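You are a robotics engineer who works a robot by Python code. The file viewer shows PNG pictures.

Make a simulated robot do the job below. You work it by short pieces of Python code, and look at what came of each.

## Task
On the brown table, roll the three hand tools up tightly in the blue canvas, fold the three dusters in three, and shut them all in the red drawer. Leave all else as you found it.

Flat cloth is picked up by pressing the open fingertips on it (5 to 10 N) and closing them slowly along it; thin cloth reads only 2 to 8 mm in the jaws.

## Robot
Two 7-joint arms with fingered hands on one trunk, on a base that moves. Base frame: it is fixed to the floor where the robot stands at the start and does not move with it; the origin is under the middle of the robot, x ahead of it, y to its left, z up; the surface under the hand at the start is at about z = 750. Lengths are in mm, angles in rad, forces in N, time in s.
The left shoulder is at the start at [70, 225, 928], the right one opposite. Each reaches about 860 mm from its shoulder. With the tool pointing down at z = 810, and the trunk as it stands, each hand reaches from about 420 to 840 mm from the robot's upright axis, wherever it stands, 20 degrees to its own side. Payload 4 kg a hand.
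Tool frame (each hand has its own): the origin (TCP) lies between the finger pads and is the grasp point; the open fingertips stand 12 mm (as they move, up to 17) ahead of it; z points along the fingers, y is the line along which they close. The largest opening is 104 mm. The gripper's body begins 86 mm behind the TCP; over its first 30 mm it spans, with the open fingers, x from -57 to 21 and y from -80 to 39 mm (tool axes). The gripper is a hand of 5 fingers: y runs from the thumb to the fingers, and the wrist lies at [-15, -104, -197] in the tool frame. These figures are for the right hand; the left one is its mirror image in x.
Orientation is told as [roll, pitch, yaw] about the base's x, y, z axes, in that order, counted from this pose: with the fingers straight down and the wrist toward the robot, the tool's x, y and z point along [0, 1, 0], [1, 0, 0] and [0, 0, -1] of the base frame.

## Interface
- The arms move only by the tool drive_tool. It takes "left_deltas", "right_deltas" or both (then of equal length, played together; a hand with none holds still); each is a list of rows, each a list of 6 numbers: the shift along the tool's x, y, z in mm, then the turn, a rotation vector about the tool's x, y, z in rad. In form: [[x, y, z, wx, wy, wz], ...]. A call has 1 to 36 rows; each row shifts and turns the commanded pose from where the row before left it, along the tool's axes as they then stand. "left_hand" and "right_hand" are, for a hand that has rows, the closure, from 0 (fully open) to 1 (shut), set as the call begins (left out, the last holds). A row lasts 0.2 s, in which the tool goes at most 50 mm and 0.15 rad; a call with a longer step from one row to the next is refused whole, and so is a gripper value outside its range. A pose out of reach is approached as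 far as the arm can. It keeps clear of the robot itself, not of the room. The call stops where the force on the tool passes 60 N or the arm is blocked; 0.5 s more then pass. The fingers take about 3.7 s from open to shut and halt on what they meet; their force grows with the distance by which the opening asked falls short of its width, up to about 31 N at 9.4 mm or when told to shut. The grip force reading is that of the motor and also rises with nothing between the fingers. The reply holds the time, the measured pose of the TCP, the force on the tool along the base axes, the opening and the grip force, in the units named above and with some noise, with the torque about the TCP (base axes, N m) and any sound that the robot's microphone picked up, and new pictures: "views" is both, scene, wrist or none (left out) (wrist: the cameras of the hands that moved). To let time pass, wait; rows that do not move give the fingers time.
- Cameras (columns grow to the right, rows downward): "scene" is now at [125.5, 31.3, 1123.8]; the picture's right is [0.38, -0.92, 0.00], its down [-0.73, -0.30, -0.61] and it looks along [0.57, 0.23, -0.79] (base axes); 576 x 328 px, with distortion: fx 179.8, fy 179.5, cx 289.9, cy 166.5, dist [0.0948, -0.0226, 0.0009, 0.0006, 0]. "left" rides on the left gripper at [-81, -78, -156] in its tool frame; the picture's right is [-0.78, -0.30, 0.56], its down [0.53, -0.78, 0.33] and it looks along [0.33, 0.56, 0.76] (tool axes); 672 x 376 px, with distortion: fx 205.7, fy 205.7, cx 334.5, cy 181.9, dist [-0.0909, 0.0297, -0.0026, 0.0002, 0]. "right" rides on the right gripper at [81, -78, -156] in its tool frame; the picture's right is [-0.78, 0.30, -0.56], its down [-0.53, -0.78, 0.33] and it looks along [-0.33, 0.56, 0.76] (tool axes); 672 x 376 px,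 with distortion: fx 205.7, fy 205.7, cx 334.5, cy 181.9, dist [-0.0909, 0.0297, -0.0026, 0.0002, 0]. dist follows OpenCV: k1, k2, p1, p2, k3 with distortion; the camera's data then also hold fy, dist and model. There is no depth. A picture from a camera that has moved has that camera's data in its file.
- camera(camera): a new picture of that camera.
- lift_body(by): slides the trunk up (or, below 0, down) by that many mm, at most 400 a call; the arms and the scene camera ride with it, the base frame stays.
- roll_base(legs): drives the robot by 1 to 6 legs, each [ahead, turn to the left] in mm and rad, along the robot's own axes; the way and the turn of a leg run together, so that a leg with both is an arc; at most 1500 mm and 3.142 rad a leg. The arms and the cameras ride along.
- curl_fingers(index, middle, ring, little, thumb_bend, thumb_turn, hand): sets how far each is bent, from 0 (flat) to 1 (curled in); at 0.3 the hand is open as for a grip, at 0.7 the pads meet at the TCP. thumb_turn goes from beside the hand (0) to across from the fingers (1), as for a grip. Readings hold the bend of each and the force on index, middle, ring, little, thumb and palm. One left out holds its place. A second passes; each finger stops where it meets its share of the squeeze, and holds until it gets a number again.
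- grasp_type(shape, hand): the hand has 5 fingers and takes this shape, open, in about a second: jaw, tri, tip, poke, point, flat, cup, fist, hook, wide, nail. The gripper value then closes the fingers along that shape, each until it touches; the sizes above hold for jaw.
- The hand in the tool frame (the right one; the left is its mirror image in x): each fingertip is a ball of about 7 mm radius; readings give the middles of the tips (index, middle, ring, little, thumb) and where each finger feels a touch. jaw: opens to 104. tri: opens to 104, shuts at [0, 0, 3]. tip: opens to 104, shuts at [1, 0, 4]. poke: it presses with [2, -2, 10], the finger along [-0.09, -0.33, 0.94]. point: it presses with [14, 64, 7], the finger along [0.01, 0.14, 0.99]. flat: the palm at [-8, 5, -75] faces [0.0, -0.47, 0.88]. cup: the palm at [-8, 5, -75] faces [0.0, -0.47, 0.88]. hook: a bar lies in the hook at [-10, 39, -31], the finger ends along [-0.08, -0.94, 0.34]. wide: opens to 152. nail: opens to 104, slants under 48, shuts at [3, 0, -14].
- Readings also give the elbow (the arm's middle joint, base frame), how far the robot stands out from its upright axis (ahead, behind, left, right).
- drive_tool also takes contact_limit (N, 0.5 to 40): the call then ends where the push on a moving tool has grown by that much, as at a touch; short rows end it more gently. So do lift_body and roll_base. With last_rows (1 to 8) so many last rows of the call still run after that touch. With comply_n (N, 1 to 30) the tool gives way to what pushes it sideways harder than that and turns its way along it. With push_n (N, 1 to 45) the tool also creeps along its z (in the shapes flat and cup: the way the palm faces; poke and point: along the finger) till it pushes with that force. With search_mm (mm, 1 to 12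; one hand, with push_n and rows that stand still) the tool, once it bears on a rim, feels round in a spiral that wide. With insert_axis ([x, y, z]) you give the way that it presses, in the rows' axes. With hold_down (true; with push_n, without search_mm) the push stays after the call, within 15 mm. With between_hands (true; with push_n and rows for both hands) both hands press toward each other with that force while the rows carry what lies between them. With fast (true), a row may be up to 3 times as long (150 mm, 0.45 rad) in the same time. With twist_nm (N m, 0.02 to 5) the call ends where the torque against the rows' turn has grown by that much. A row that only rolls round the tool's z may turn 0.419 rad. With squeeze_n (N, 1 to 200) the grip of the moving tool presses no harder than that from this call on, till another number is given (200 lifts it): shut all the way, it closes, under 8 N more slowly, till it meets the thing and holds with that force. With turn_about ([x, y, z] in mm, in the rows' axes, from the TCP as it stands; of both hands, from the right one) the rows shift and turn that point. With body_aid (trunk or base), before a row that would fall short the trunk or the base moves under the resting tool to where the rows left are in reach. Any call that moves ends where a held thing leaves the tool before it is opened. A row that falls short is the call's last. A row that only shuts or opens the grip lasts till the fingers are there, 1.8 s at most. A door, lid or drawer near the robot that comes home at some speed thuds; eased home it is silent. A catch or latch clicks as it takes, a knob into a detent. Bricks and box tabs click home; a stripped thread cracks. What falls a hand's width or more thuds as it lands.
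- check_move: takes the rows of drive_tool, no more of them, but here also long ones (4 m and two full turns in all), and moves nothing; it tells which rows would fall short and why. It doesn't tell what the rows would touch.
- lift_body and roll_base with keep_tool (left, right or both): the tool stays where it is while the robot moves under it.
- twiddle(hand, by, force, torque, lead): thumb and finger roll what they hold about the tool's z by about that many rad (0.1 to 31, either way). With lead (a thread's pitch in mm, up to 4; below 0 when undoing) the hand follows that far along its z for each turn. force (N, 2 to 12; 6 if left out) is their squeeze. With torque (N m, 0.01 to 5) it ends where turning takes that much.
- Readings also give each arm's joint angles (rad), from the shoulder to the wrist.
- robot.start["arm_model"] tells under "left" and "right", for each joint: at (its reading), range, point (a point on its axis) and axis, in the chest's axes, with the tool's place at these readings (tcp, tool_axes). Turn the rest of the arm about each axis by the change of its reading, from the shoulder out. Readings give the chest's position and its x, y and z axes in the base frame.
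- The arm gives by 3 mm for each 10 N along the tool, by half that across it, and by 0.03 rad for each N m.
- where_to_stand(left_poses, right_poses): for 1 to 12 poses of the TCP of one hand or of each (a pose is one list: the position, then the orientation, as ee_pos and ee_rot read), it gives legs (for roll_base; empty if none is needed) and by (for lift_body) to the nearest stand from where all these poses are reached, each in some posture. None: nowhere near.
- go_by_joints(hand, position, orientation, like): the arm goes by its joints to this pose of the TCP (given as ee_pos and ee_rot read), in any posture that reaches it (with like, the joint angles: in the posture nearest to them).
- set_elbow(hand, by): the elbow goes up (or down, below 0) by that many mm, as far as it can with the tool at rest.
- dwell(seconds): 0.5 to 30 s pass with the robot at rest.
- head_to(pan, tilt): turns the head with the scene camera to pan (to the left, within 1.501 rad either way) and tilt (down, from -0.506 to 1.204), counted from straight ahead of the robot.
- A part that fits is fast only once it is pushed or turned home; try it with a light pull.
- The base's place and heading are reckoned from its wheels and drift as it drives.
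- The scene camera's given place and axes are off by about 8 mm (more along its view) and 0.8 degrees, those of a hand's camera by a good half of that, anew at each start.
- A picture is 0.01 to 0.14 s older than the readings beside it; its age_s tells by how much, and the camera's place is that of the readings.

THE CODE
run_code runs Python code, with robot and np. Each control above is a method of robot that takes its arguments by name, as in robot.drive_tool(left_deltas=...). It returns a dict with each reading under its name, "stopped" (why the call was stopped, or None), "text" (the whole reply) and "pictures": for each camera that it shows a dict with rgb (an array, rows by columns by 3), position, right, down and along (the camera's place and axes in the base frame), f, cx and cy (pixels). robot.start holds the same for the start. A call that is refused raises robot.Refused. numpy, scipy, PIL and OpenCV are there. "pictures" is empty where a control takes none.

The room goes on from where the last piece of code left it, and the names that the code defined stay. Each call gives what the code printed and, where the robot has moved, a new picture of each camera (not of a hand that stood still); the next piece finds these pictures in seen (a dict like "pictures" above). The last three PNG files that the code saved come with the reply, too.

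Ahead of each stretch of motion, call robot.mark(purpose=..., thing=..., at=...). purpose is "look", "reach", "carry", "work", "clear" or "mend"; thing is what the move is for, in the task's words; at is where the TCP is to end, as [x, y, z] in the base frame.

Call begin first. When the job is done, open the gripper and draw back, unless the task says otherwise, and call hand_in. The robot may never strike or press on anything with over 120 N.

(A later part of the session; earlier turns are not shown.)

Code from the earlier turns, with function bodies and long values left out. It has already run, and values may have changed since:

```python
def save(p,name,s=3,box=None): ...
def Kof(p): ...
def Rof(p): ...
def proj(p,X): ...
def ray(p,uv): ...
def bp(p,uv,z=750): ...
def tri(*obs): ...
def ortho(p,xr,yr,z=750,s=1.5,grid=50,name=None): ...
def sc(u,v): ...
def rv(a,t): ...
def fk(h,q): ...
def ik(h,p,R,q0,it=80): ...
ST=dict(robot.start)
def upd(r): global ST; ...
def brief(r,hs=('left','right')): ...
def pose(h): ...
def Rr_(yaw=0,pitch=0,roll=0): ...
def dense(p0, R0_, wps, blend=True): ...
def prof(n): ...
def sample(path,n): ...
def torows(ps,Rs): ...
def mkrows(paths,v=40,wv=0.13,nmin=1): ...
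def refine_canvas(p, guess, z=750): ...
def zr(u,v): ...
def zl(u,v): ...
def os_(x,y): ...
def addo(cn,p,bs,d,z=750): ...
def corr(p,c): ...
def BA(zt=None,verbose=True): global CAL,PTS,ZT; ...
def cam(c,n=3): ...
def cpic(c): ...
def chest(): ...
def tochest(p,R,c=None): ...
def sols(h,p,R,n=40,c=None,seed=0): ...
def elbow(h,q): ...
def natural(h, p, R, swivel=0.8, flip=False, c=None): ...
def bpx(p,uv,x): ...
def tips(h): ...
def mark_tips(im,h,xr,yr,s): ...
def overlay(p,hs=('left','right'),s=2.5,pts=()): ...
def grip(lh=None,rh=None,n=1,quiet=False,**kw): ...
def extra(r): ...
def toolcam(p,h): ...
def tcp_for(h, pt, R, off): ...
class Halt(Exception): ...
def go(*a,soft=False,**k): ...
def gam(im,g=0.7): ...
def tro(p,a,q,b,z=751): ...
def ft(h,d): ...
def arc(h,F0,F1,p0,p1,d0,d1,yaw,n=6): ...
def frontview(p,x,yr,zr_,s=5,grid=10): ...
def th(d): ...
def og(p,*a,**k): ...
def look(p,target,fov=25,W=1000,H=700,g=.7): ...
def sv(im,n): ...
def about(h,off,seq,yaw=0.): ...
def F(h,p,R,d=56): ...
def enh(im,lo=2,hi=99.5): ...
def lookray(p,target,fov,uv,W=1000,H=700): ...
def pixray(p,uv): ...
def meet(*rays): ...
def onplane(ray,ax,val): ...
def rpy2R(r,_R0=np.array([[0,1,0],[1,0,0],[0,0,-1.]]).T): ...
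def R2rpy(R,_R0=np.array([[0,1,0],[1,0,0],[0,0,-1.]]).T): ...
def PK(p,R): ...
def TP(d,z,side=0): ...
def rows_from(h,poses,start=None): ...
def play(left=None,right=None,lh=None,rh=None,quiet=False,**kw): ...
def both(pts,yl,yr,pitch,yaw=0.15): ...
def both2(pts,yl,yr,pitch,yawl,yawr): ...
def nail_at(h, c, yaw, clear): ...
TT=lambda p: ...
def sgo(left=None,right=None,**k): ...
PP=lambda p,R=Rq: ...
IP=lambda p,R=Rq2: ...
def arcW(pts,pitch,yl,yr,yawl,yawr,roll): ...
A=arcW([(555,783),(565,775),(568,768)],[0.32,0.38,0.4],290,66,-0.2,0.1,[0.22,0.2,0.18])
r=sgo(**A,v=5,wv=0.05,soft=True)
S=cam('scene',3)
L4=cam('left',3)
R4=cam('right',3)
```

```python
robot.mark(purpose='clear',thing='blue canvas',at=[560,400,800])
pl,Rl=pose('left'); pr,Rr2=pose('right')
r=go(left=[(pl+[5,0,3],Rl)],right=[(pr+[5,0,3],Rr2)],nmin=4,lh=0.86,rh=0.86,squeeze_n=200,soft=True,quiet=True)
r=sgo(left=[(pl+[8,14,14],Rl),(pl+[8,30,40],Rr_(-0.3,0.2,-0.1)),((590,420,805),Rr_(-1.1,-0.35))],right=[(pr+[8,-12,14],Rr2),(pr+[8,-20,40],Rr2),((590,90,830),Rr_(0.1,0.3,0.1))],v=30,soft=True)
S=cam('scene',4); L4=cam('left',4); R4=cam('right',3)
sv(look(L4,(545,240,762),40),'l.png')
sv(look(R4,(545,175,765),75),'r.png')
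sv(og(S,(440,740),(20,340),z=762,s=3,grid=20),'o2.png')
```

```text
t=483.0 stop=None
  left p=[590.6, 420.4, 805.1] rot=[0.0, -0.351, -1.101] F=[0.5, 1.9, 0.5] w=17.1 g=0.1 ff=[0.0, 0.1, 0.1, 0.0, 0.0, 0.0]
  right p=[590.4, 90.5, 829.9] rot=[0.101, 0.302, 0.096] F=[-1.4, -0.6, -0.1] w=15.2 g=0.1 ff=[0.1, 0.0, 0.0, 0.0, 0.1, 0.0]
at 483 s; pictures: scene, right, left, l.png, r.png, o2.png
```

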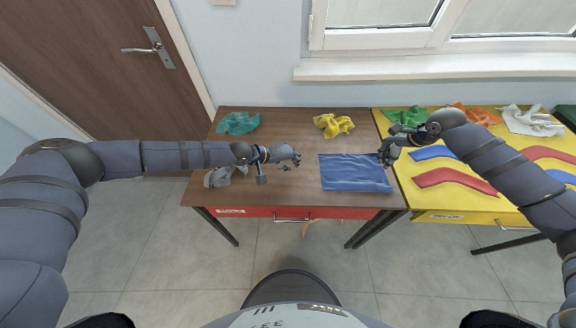

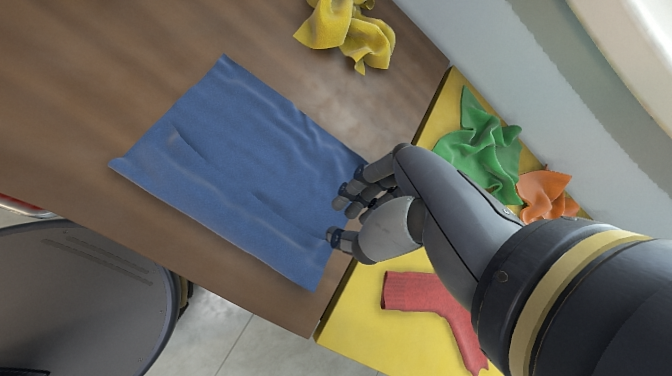

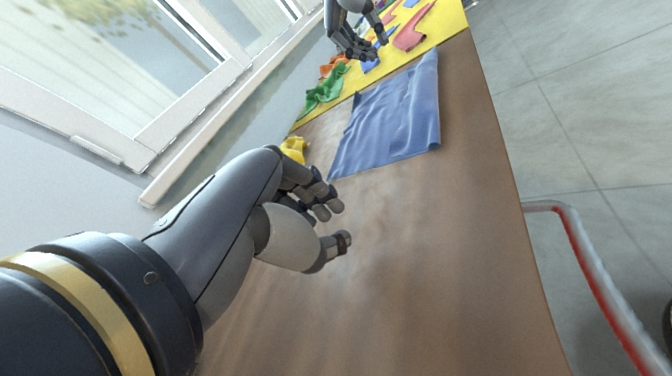

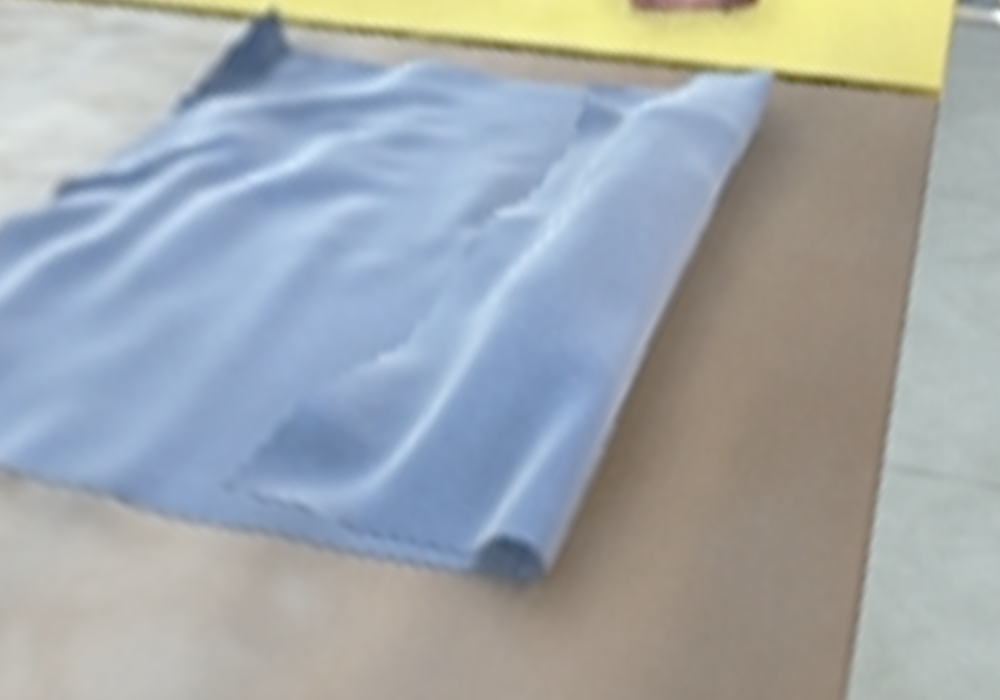

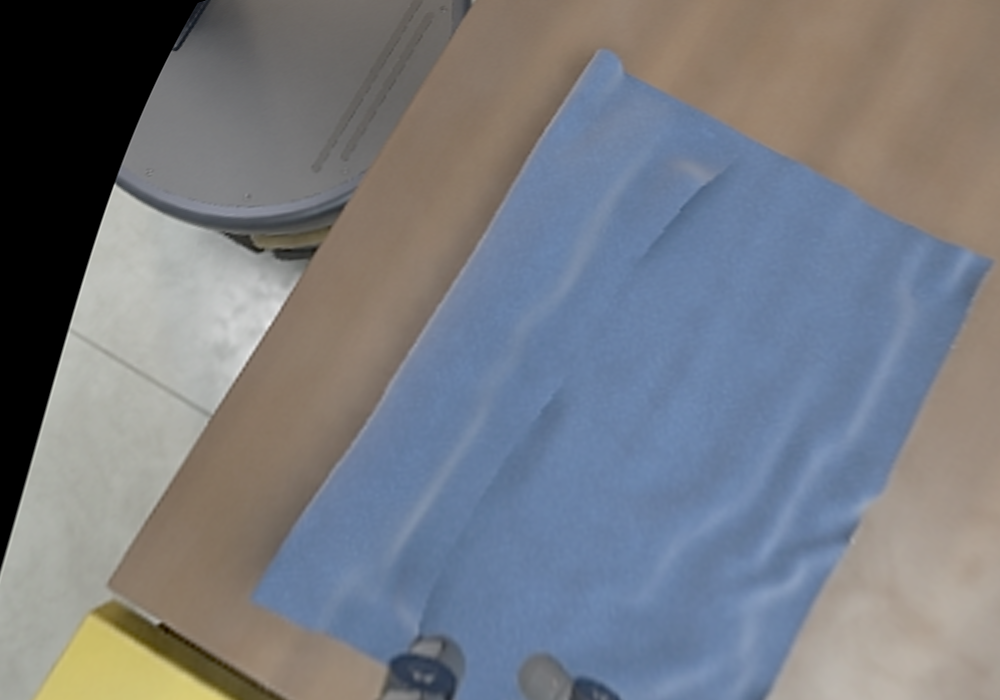

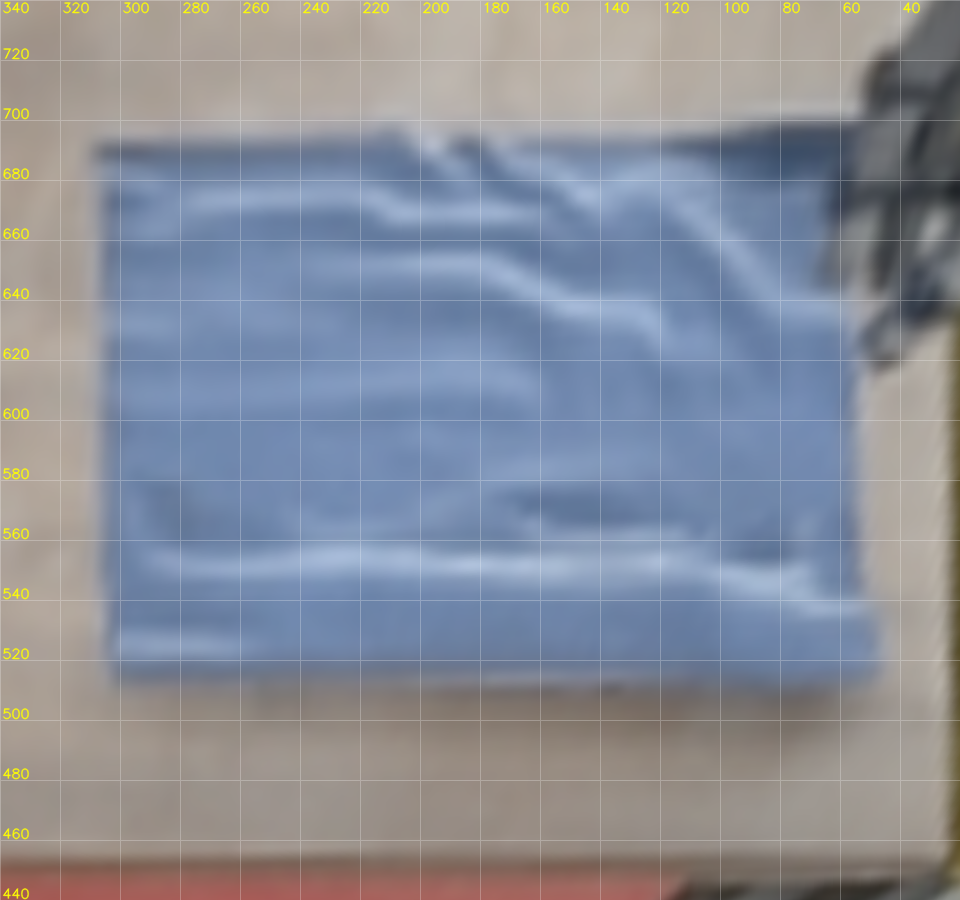

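```python
for uv in [(228,487),(300,408),(385,355),(462,235),(497,215),(575,140),(583,90)]:
    print(uv,onplane(lookray(L4,(545,240,762),40,uv),2,755),onplane(lookray(L4,(545,240,762),40,uv),2,760))
for uv in [(738,160),(690,200),(640,260),(565,380),(470,520),(420,630)]:
    print(uv,onplane(lookray(R4,(545,175,765),75,uv),2,755),onplane(lookray(R4,(545,175,765),75,uv),2,760))
def MF(h,p,R,d):  # middle fingertip at p
    return (tcp_for(h,p,R,[11 if h=='left' else -11,d/2,4.6]),R)
TL=Rr_(0,0.35,-0.18); TR=Rr_(0,0.35,0.18)
go(left=[MF('left',(595,268,790),TL,77),MF('left',(592,268,760),TL,77),MF('left',(562,268,760),TL,77)],right=[MF('right',(595,88,790),TR,77),MF('right',(592,88,760),TR,77),MF('right',(560,88,760),TR,77)],check=True)
```

```text
(228, 487) [584.7 297.3 755. ] [581.1 303.1 760. ]
(300, 408) [583.1 266.4 755. ] [579.6 273.1 760. ]
(385, 355) [573.6 239.8 755. ] [570.4 247.2 760. ]
(462, 235) [577.3 175.  755. ] [573.9 184.3 760. ]
(497, 215) [572.1 160.1 755. ] [568.9 169.9 760. ]
(575, 140) [565.5 101.1 755. ] [562.5 112.6 760. ]
(583, 90) [574.6  58.1 755. ] [571.3  70.9 760. ]
(738, 160) [588.4 292.5 755. ] [587.8 289.9 760. ]
(690, 200) [579.7 267.9 755. ] [579.3 265.7 760. ]
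(640, 260) [574.5 235.9 755. ] [574.2 234.4 760. ]
(565, 380) [572.9 178.6 755. ] [572.6 178.2 760. ]
(470, 520) [568.5 112.5 755. ] [568.3 113.3 760. ]
(420, 630) [573.4  66.9 755. ] [573.1  68.7 760. ]
13 rows: every row is in reach
left fingertips at the last pose, as now bent (base frame): [[541.0, 251.0, 771.0], [540.0, 268.0, 769.0], [540.0, 285.0, 769.0], [545.0, 302.0, 777.0], [512.0, 257.0, 782.0]]
right fingertips at the last pose, as now bent (base frame): [[538.0, 104.0, 772.0], [538.0, 87.0, 769.0], [538.0, 70.0, 770.0], [543.0, 54.0, 779.0], [510.0, 99.0, 782.0]]
at 483 s; pictures: scene
```

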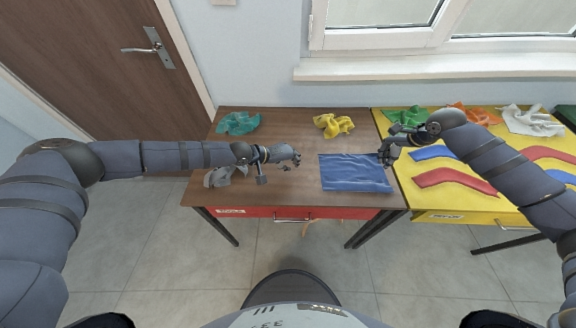

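```python
robot.mark(purpose='work',thing='blue canvas',at=[552,280,760])
TL=Rr_(0.1,0.35,-0.17); TR=Rr_(0.05,0.35,0.17)
r=sgo(left=[MF('left',(600,330,815),Rr_(-0.3,0.15,-0.1),77),MF('left',(582,279,778),TL,77)],right=[MF('right',(572,78,778),TR,77)],v=35,lh=0.4,rh=0.4,soft=True,quiet=True)
r=sgo(left=[MF('left',(581,279,759.3),TL,77)],right=[MF('right',(571,78,759.3),TR,77)],v=7,hold=1)
print(tips('left').round(1),tips('right').round(1))
L4=cam('left',2); R4=cam('right',2)
sv(look(L4,(560,220,762),70),'l.png')
sv(look(R4,(560,130,762),70),'r.png')
```

```text
t=487.2 stop=None
  left p=[548.7, 265.7, 778.7] rot=[-0.169, 0.351, 0.098] F=[1.0, -1.1, 0.2] w=60.8 g=0.1 ff=[0.0, 0.0, 0.0, 0.0, 0.0, 0.1]
  right p=[536.4, 86.2, 778.0] rot=[0.166, 0.356, 0.049] F=[0.7, -1.2, -0.6] w=62.3 g=0.0 ff=[0.0, 0.0, 0.1, 0.1, 0.0, 0.1]
[[584.1 262.3 762.5]
 [580.9 279.6 759.7]
 [581.3 297.1 760.7]
 [584.4 314.4 768.8]
 [511.  261.5 789.9]] [[571.   94.9 761.4]
 [570.4  77.2 759. ]
 [571.5  60.4 759.5]
 [578.6  43.4 768.5]
 [499.7  85.  789.7]]
at 487 s; pictures: scene, right, left, l.png, r.png
```

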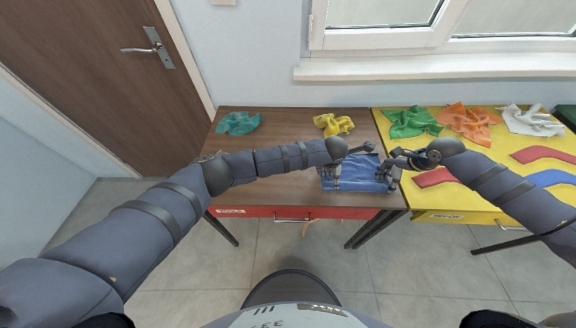

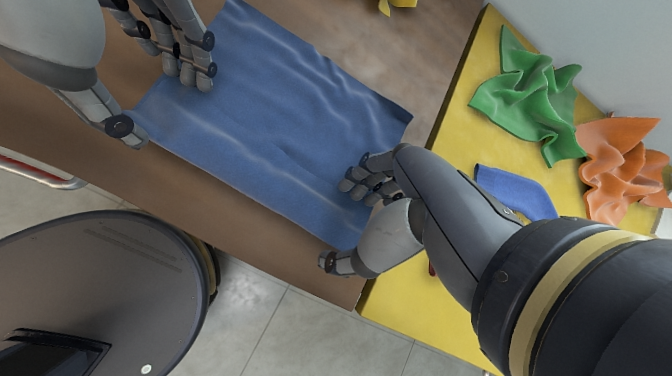

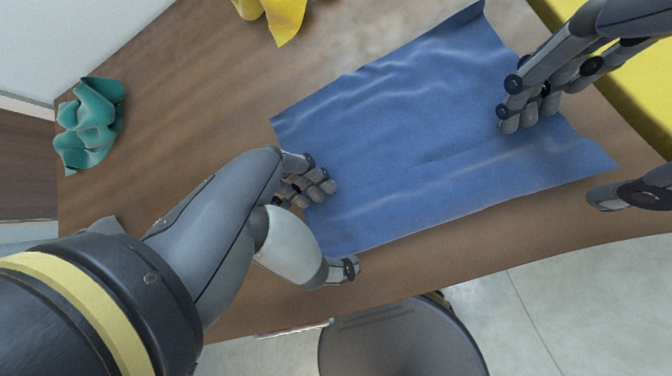

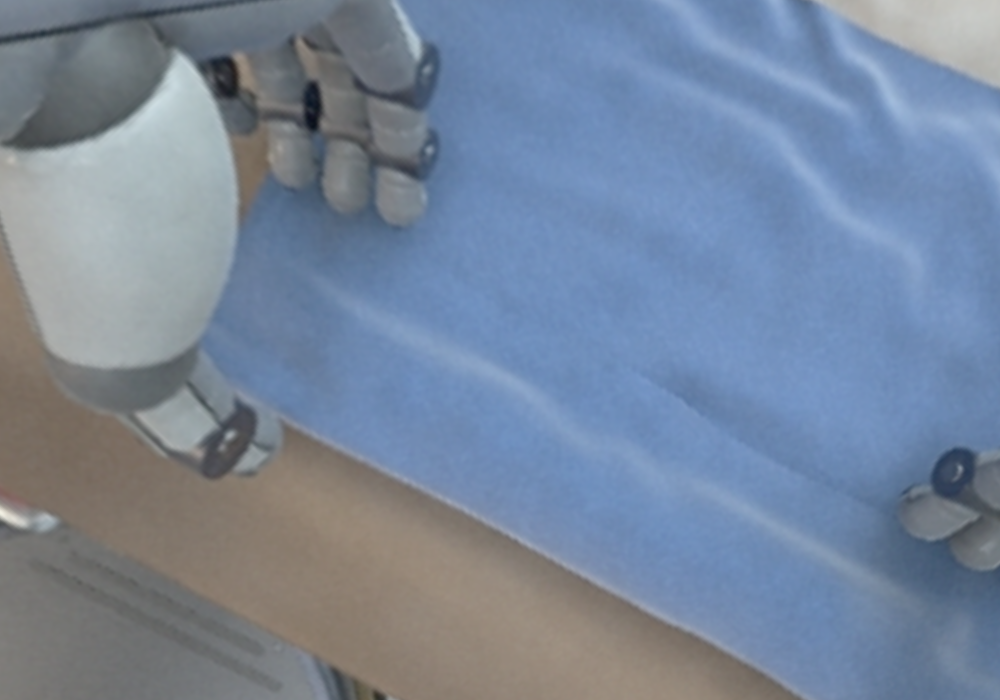

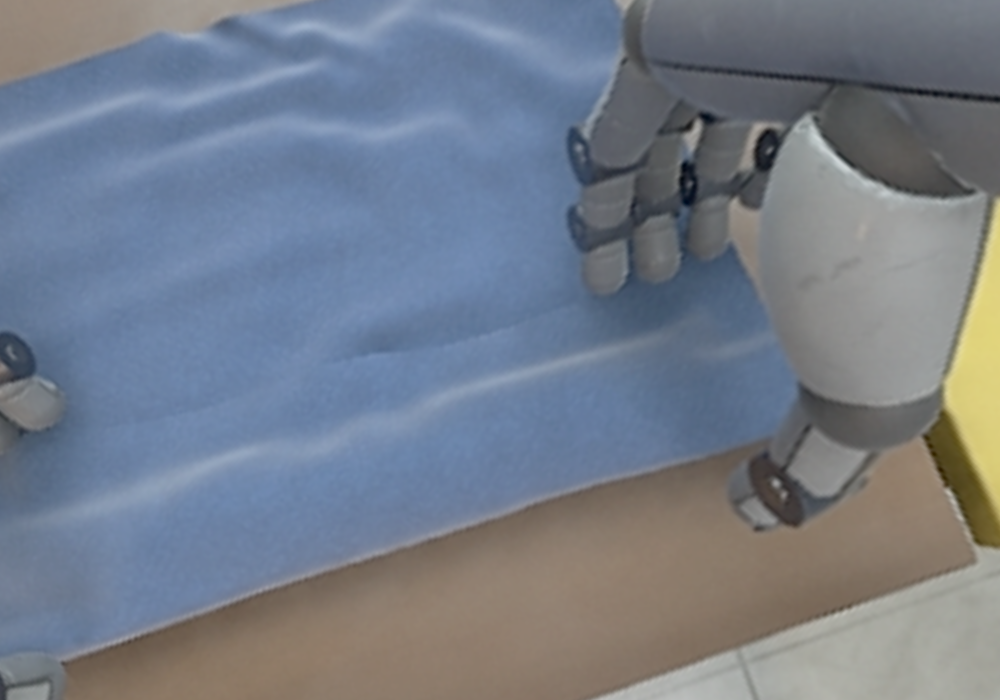

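```python
r=sgo(left=[MF('left',(580,279,758.0),TL,77),MF('left',(552,280,758.0),TL,77)],right=[MF('right',(570,78,758.4),TR,77),MF('right',(550,77,758.4),TR,77)],v=4)
print(tips('left').round(1),tips('right').round(1))
L4=cam('left',2); R4=cam('right',2); S=cam('scene',3)
sv(look(L4,(550,220,762),70),'l.png')
sv(look(R4,(550,130,762),70),'r.png')
sv(og(S,(440,740),(20,340),z=762,s=3,grid=20),'o2.png')
```

```text
t=489.8 stop=None
  left p=[518.8, 267.0, 777.0] rot=[-0.169, 0.349, 0.098] F=[0.8, 0.3, -0.8] w=61.1 g=0.1 ff=[0.0, 0.0, 0.0, 0.1, 0.1, 0.0]
  right p=[515.6, 85.6, 778.6] rot=[0.173, 0.346, 0.052] F=[0.0, -1.2, -1.3] w=62.3 g=0.1 ff=[0.0, 0.1, 0.0, 0.0, 0.1, 0.0]
[[554.2 263.6 760.9]
 [551.  280.9 758. ]
 [551.4 298.5 759.1]
 [554.5 315.7 767.2]
 [481.  262.8 788.1]] [[550.4  94.4 762.4]
 [549.7  76.8 759.9]
 [550.9  60.  760.2]
 [558.   42.9 769.2]
 [478.8  84.3 789.9]]
at 490 s; pictures: scene, right, left, l.png, r.png, o2.png
```

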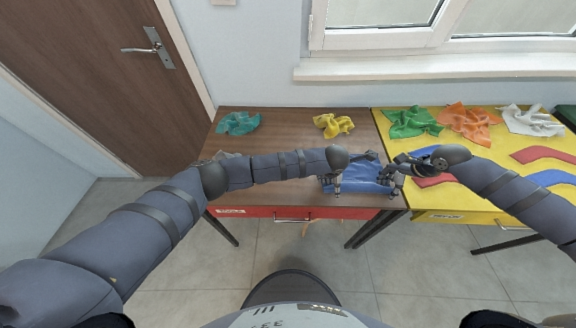

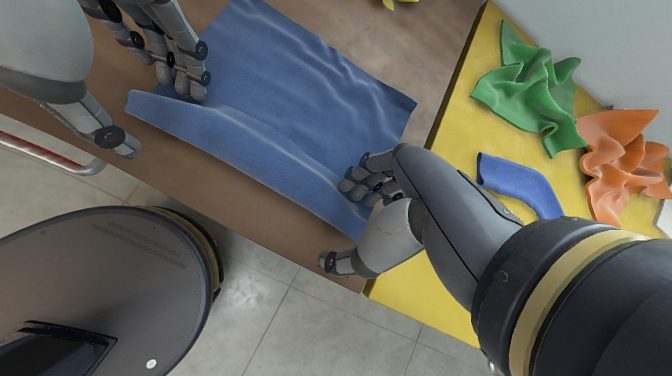

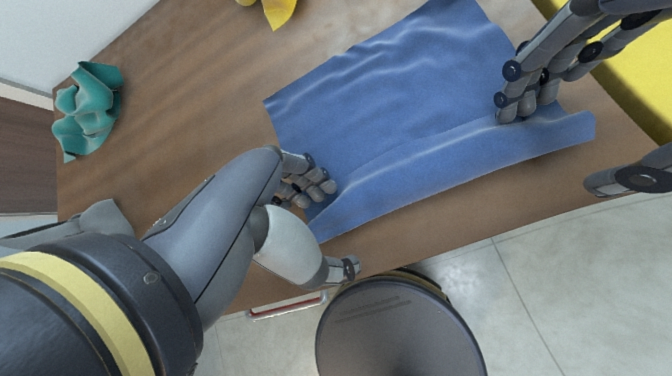

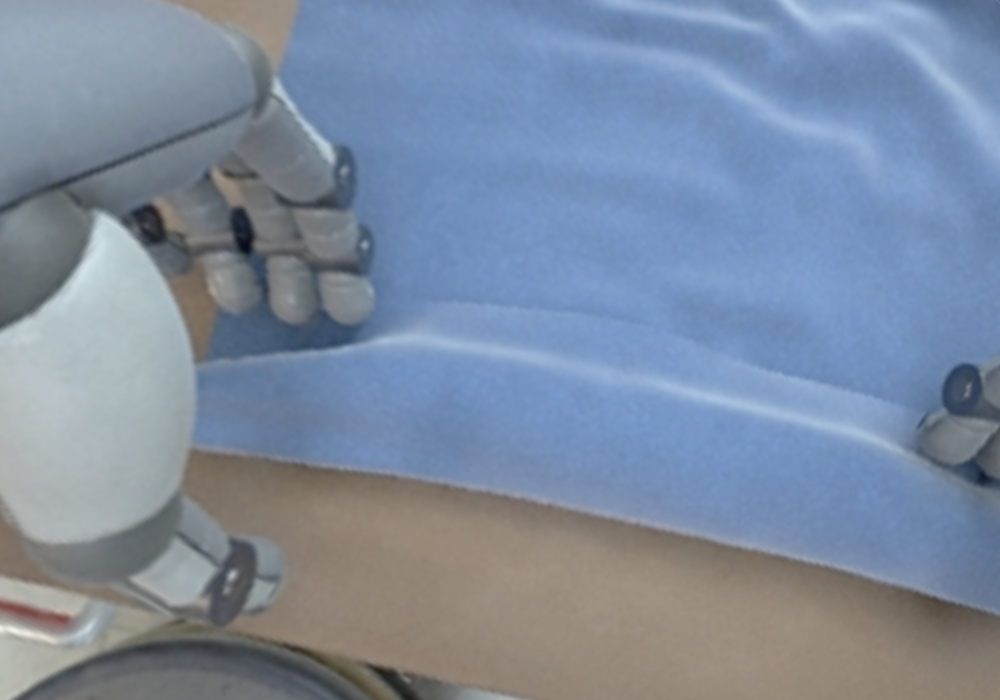

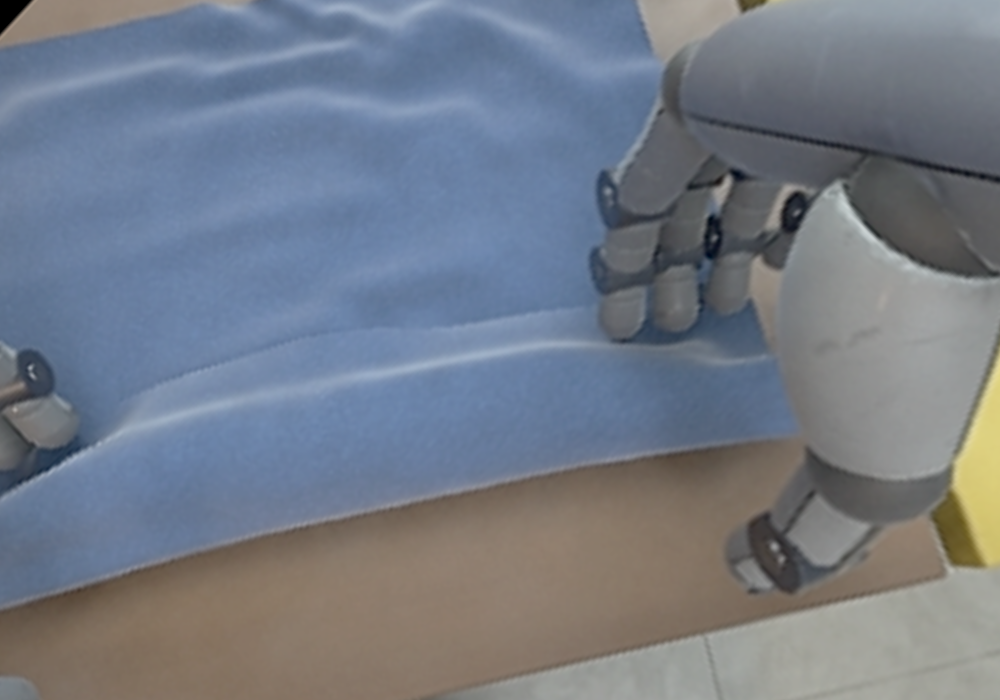

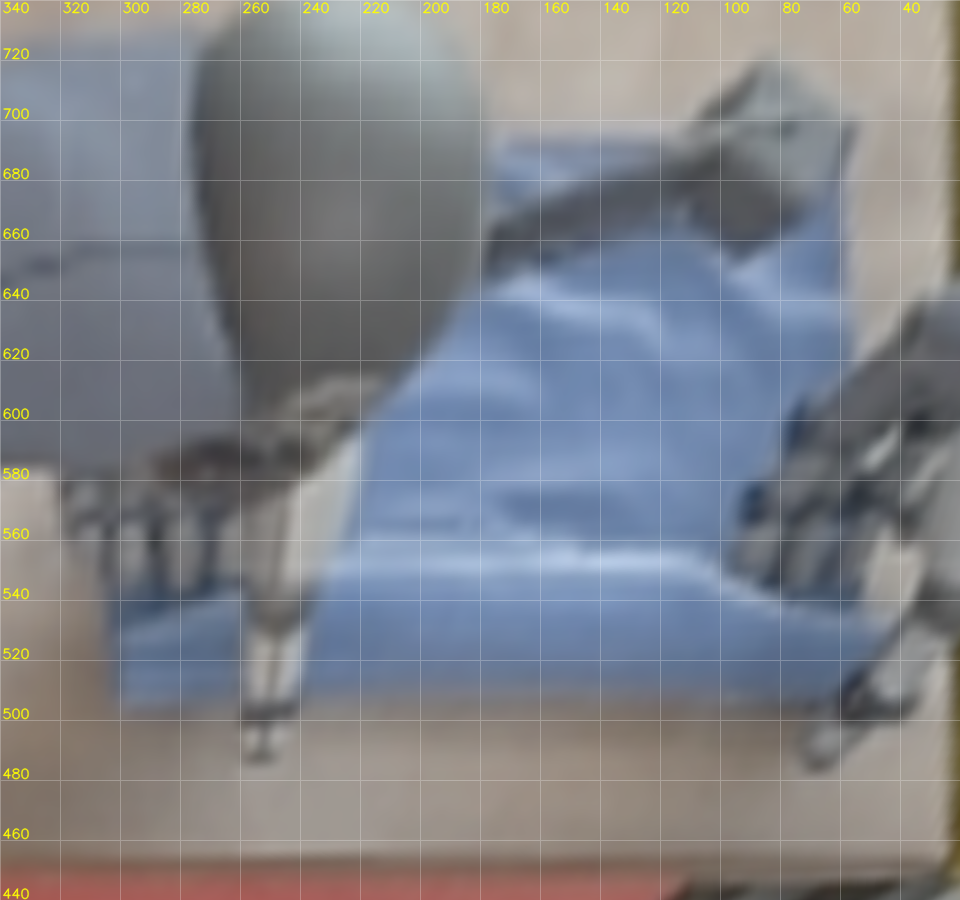

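```python
robot.mark(purpose='reach',thing='blue canvas roll',at=[470,184,712])
pl,Rl=pose('left'); pr,Rr2=pose('right')
RF=Rr_(0,-0.45); MT=np.array([-10,105.3,-20.])
def PALM(xtip,y,ztip,R=RF): return (tcp_for('right',(xtip,y,ztip),R,MT),R)
r=sgo(left=[(pl+[6,3,12],Rl),(pl+[10,25,45],Rr_(-0.1,0.2,-0.1)),((630,420,790),Rr_(-1.25,-0.6))],right=[(pr+[6,0,12],Rr2),(pr+[6,0,45],Rr_(0,0.15,0.05)),((480,150,830),Rr_(0,-0.3))],v=32,soft=True,quiet=True)
r=upd(robot.grasp_type(shape='flat',hand='right'))
print(ST['right_fingertips'])
S=cam('scene',4); L4=cam('left',4); R4=cam('right',3)
sv(look(L4,(535,250,762),30),'l.png')
sv(look(R4,(535,175,765),75),'r.png')
go(right=[PALM(552,175,800),PALM(552,175,776),PALM(680,175,765)],check=True)
```

```text
[[10.9, 90.8, -19.8], [-10.5, 103.9, -16.9], [-32.3, 92.0, -17.8], [-54.0, 72.4, -33.2], [48.2, 52.9, -46.0]]
9 rows: every row is in reach
right fingertips at the last pose, as now bent (base frame): [[668.0, 196.0, 758.0], [680.0, 174.0, 762.0], [669.0, 153.0, 758.0], [645.0, 131.0, 763.0], [622.0, 232.0, 766.0]]
at 494 s; pictures: scene, right, left, l.png, r.png
```

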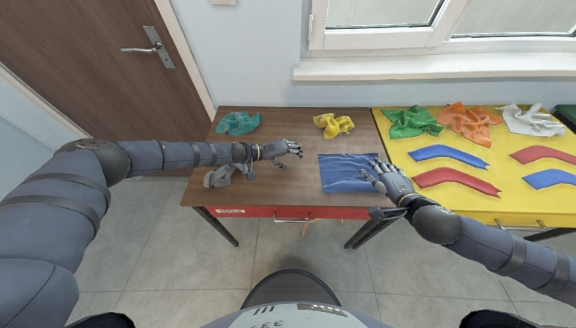

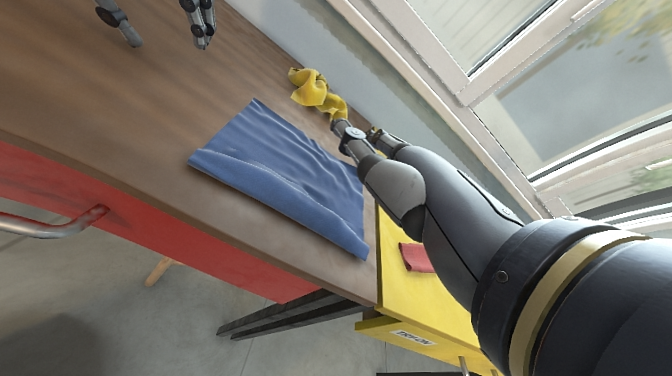

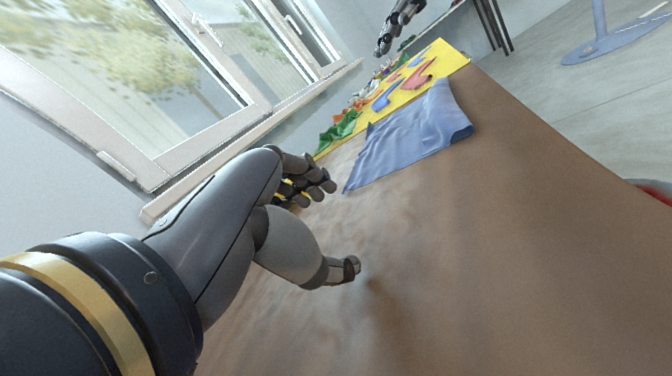

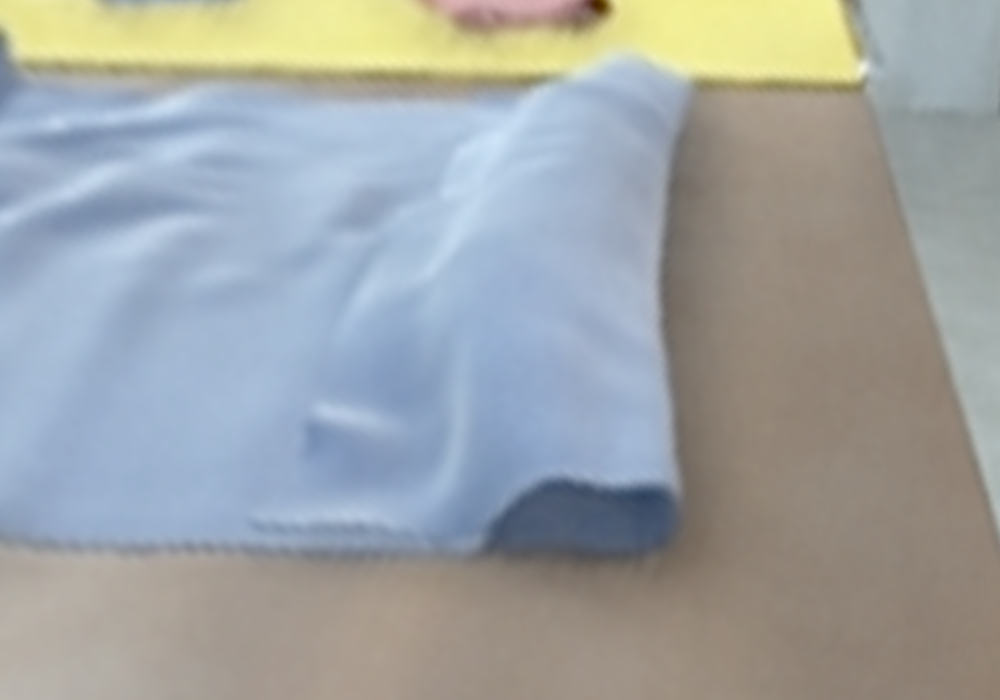

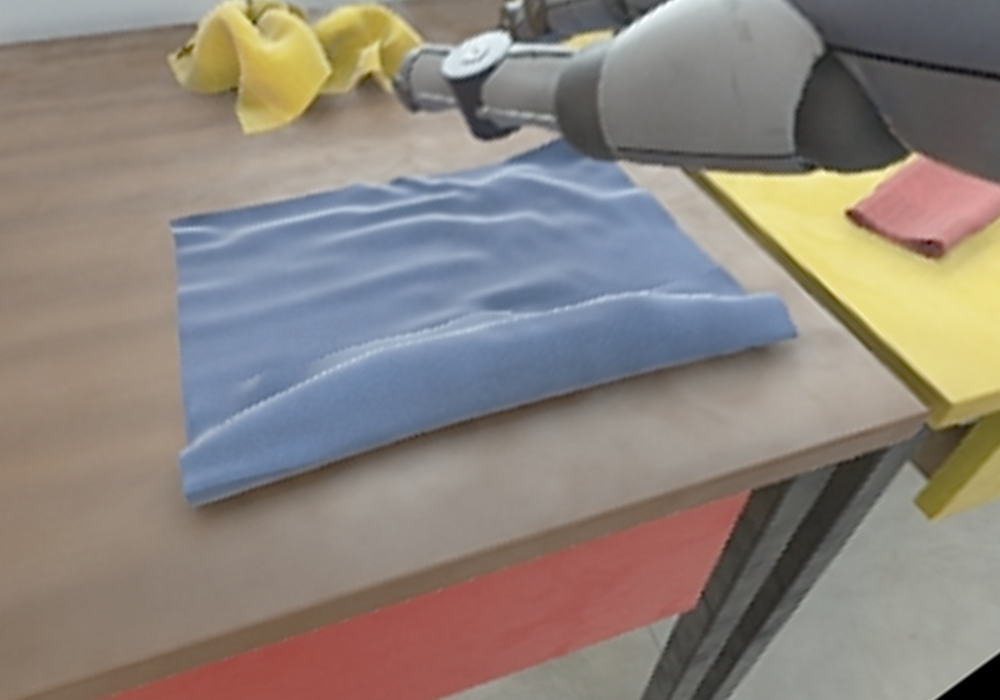

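```python
r=sgo(right=[PALM(553,175,805),PALM(553,175,784)],v=25,quiet=True)
print(tips('right').round(0))
r=go(right=[PALM(553,175,772)],v=3,contact_limit=5,soft=True)
print(tips('right').round(0))
L4=cam('left',3)
sv(look(L4,(535,230,770),30),'l.png')
```

```text
[[543. 198. 784.]
 [555. 174. 783.]
 [544. 152. 784.]
 [519. 130. 784.]
 [498. 228. 787.]]
t=497.8 stop=None
  right p=[467.0, 185.2, 710.3] rot=[0.002, -0.456, -0.002] F=[-1.7, -1.3, 3.4] w=0.0 g=0.0 ff=[0.3, 0.0, 0.1, 0.1, 0.0, 0.2]
[[543. 197. 776.]
 [554. 173. 774.]
 [544. 152. 776.]
 [518. 130. 775.]
 [497. 227. 777.]]
at 498 s; pictures: scene, right, l.png
```

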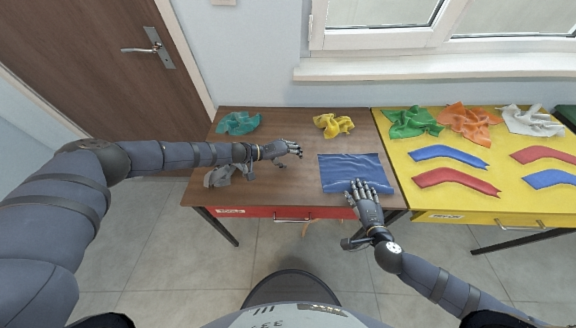

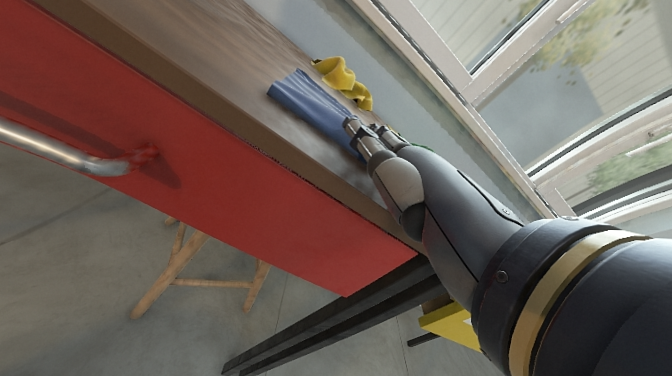

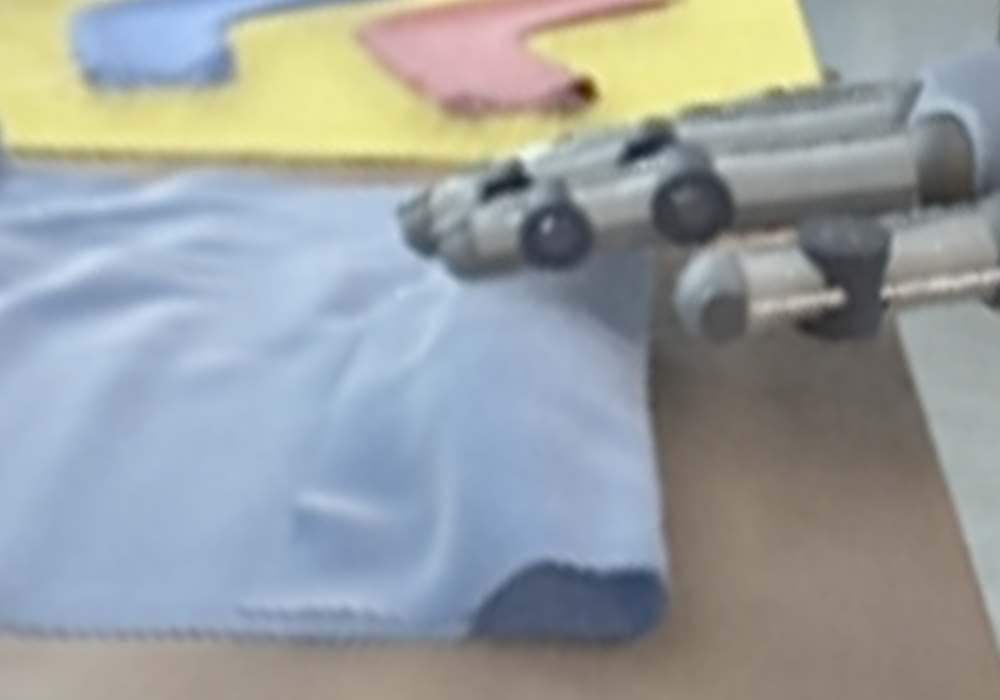

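```python
pp,RR=pose('right')
robot.mark(purpose='work',thing='blue canvas roll',at=(pp+[40,0,-2]).round(0).tolist())
r=go(right=[(pp+[40,0,-2],RF)],v=5,push_n=3.5,soft=True)
print(tips('right').round(0))
L4=cam('left',3); S=cam('scene',3)
sv(look(L4,(555,230,770),30),'l.png')
sv(og(S,(440,740),(20,340),z=762,s=3,grid=20),'o2.png')
```

```text
t=500.3 stop=None
  right p=[508.2, 185.2, 708.5] rot=[0.002, -0.459, -0.002] F=[1.0, -0.1, 5.1] w=0.0 g=0.0 ff=[0.7, 0.0, 0.0, 0.1, 0.1, 0.1]
   >> right_touch: [[11.6, 73.1, -30.7], -, -, -, -]
[[583. 195. 771.]
 [595. 173. 772.]
 [585. 152. 773.]
 [561. 130. 774.]
 [538. 225. 776.]]
at 503 s; pictures: scene, right, l.png, o2.png
```

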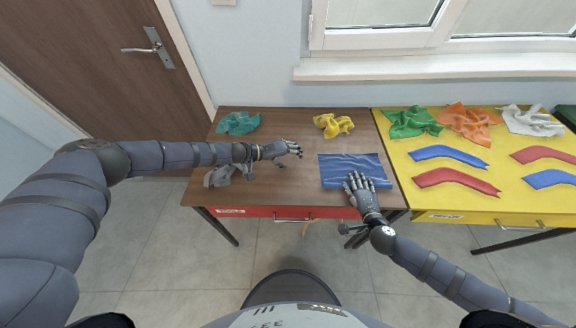

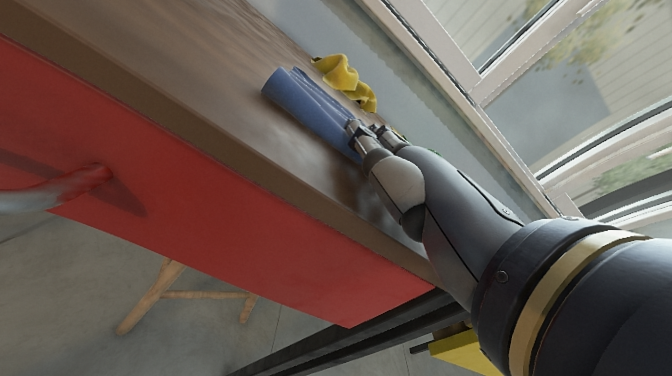

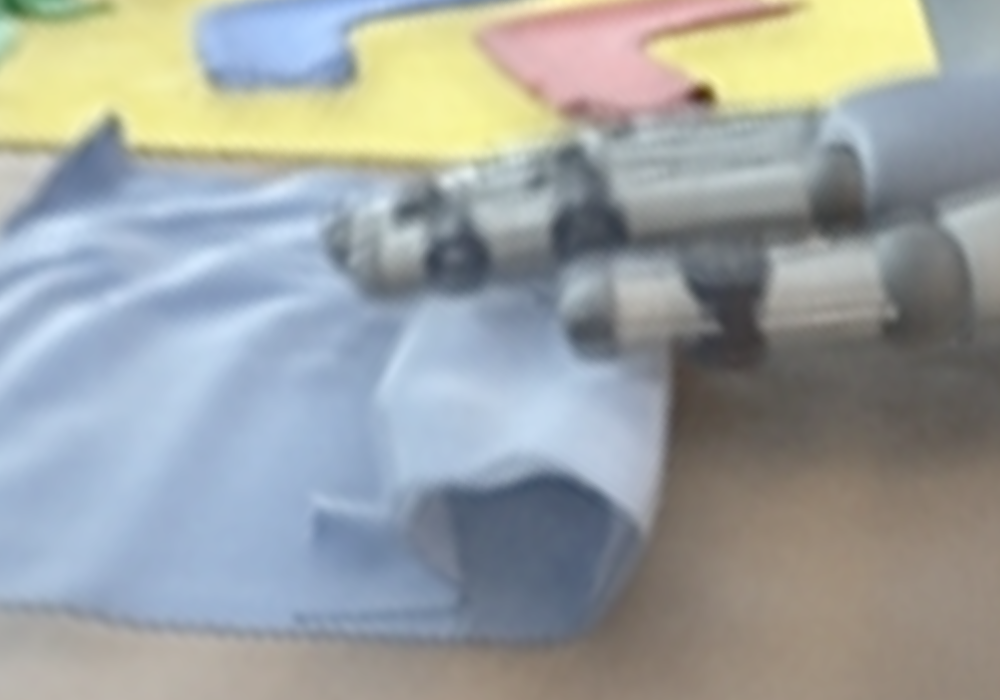

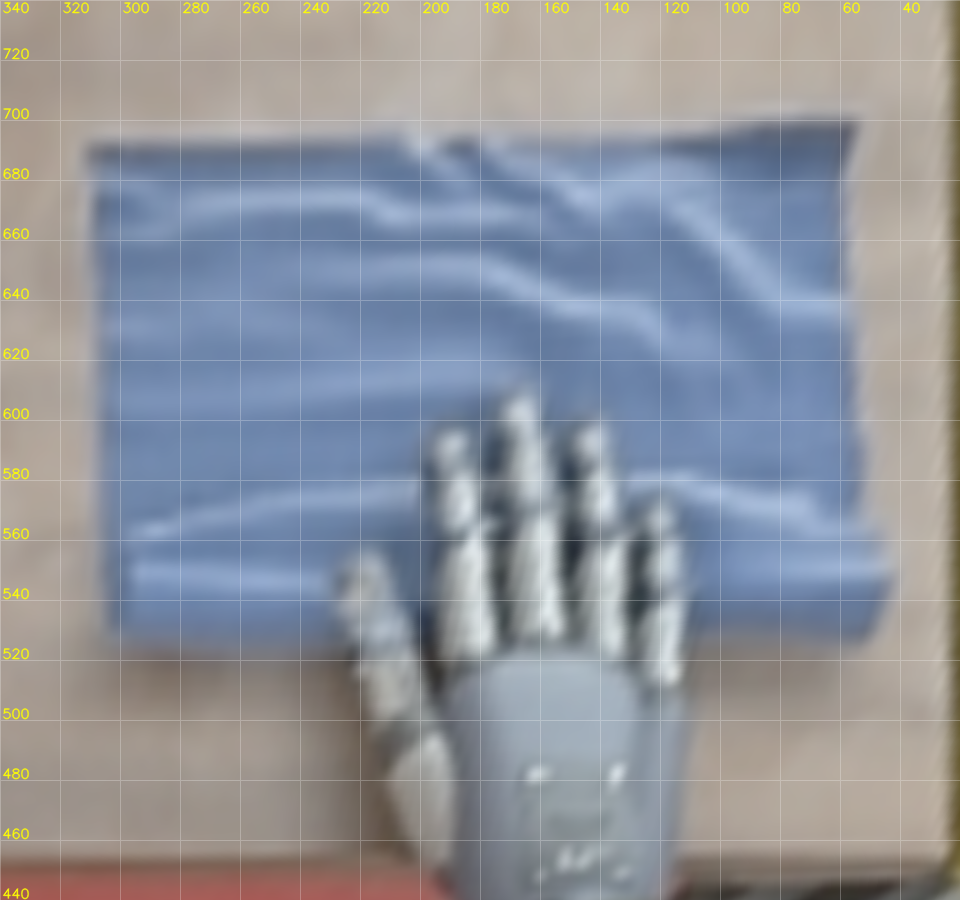

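```python
pp,RR=pose('right')
robot.mark(purpose='work',thing='blue canvas roll',at=(pp+[64,0,-3]).round(0).tolist())
r=go(right=[(pp+[64,0,-2],Rr_(0,-0.47))],v=6,push_n=3,soft=True)
print(tips('right').round(0))
L4=cam('left',3); S=cam('scene',3)
sv(look(L4,(585,230,770),30),'l.png')
sv(og(S,(440,740),(20,340),z=762,s=3,grid=20),'o2.png')
```

```text
t=505.6 stop=None
  right p=[570.6, 184.5, 704.2] rot=[0.0, -0.452, 0.0] F=[-0.5, -3.6, 5.3] w=96.1 g=0.1 ff=[0.0, 0.1, 0.0, 0.0, 0.4, 0.0]
   >> right_touch: [-, -, -, -, [29.1, 25.8, -54.3]]
[[647. 196. 768.]
 [658. 173. 767.]
 [648. 151. 768.]
 [624. 130. 770.]
 [603. 219. 772.]]
at 506 s; pictures: scene, right, l.png, o2.png
```

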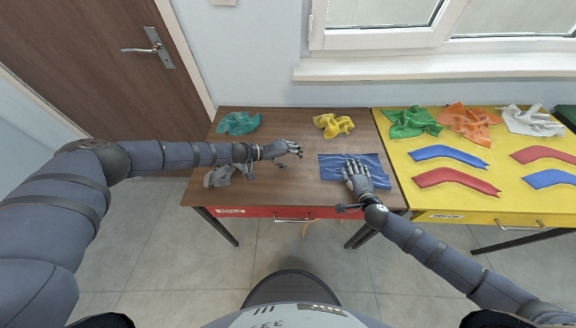

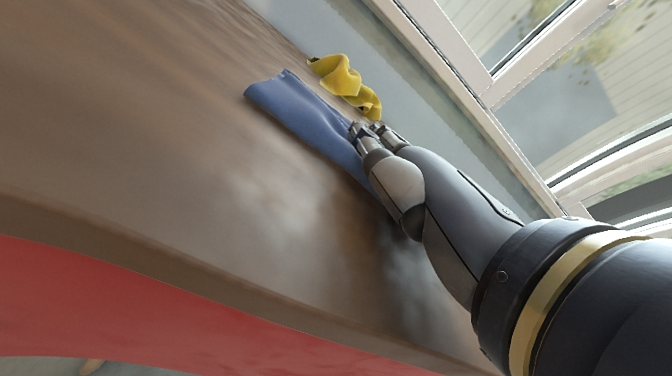

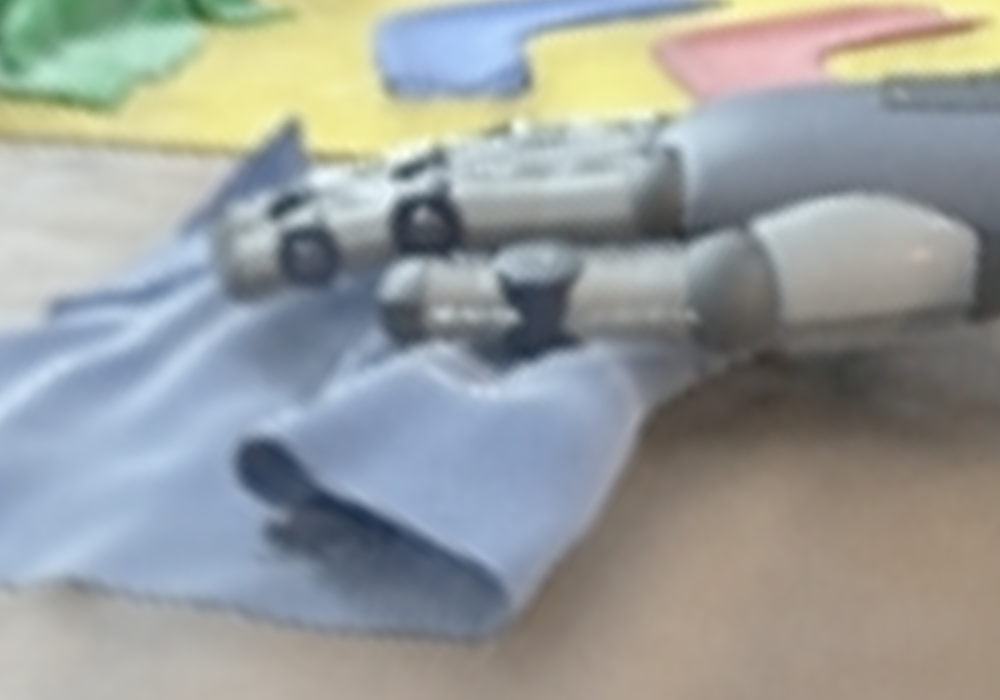

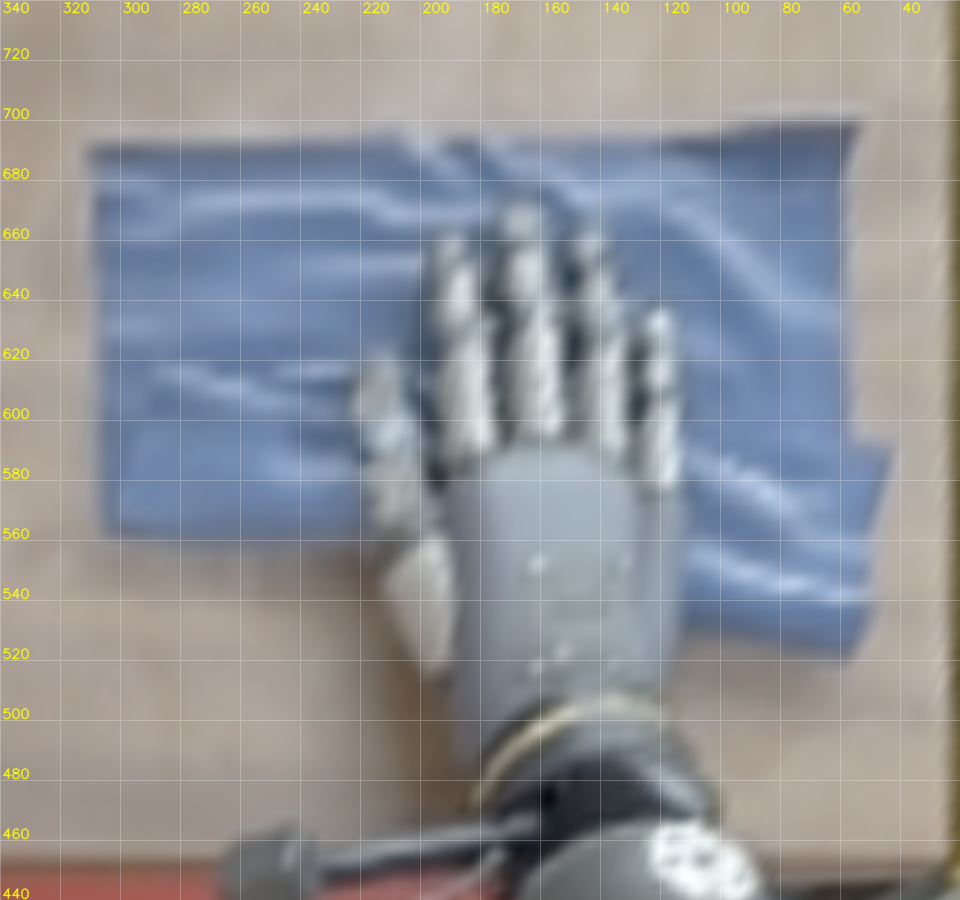

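```python
pp,RR=pose('right')
robot.mark(purpose='clear',thing='blue canvas roll',at=[440,110,790])
r=sgo(right=[(pp+[0,0,30],RF),((440,100,800),Rr_(0.0,-0.3))],v=35,soft=True,quiet=True)
L4=cam('left',4); S=cam('scene',5); R4=cam('right',4)
sv(look(L4,(585,230,770),32),'l.png')
sv(og(S,(440,740),(20,340),z=762,s=3,grid=20),'o2.png')
sv(look(R4,(580,175,765),70),'r.png')
```

```text
at 508 s; pictures: scene, right, l.png, o2.png, r.png
```

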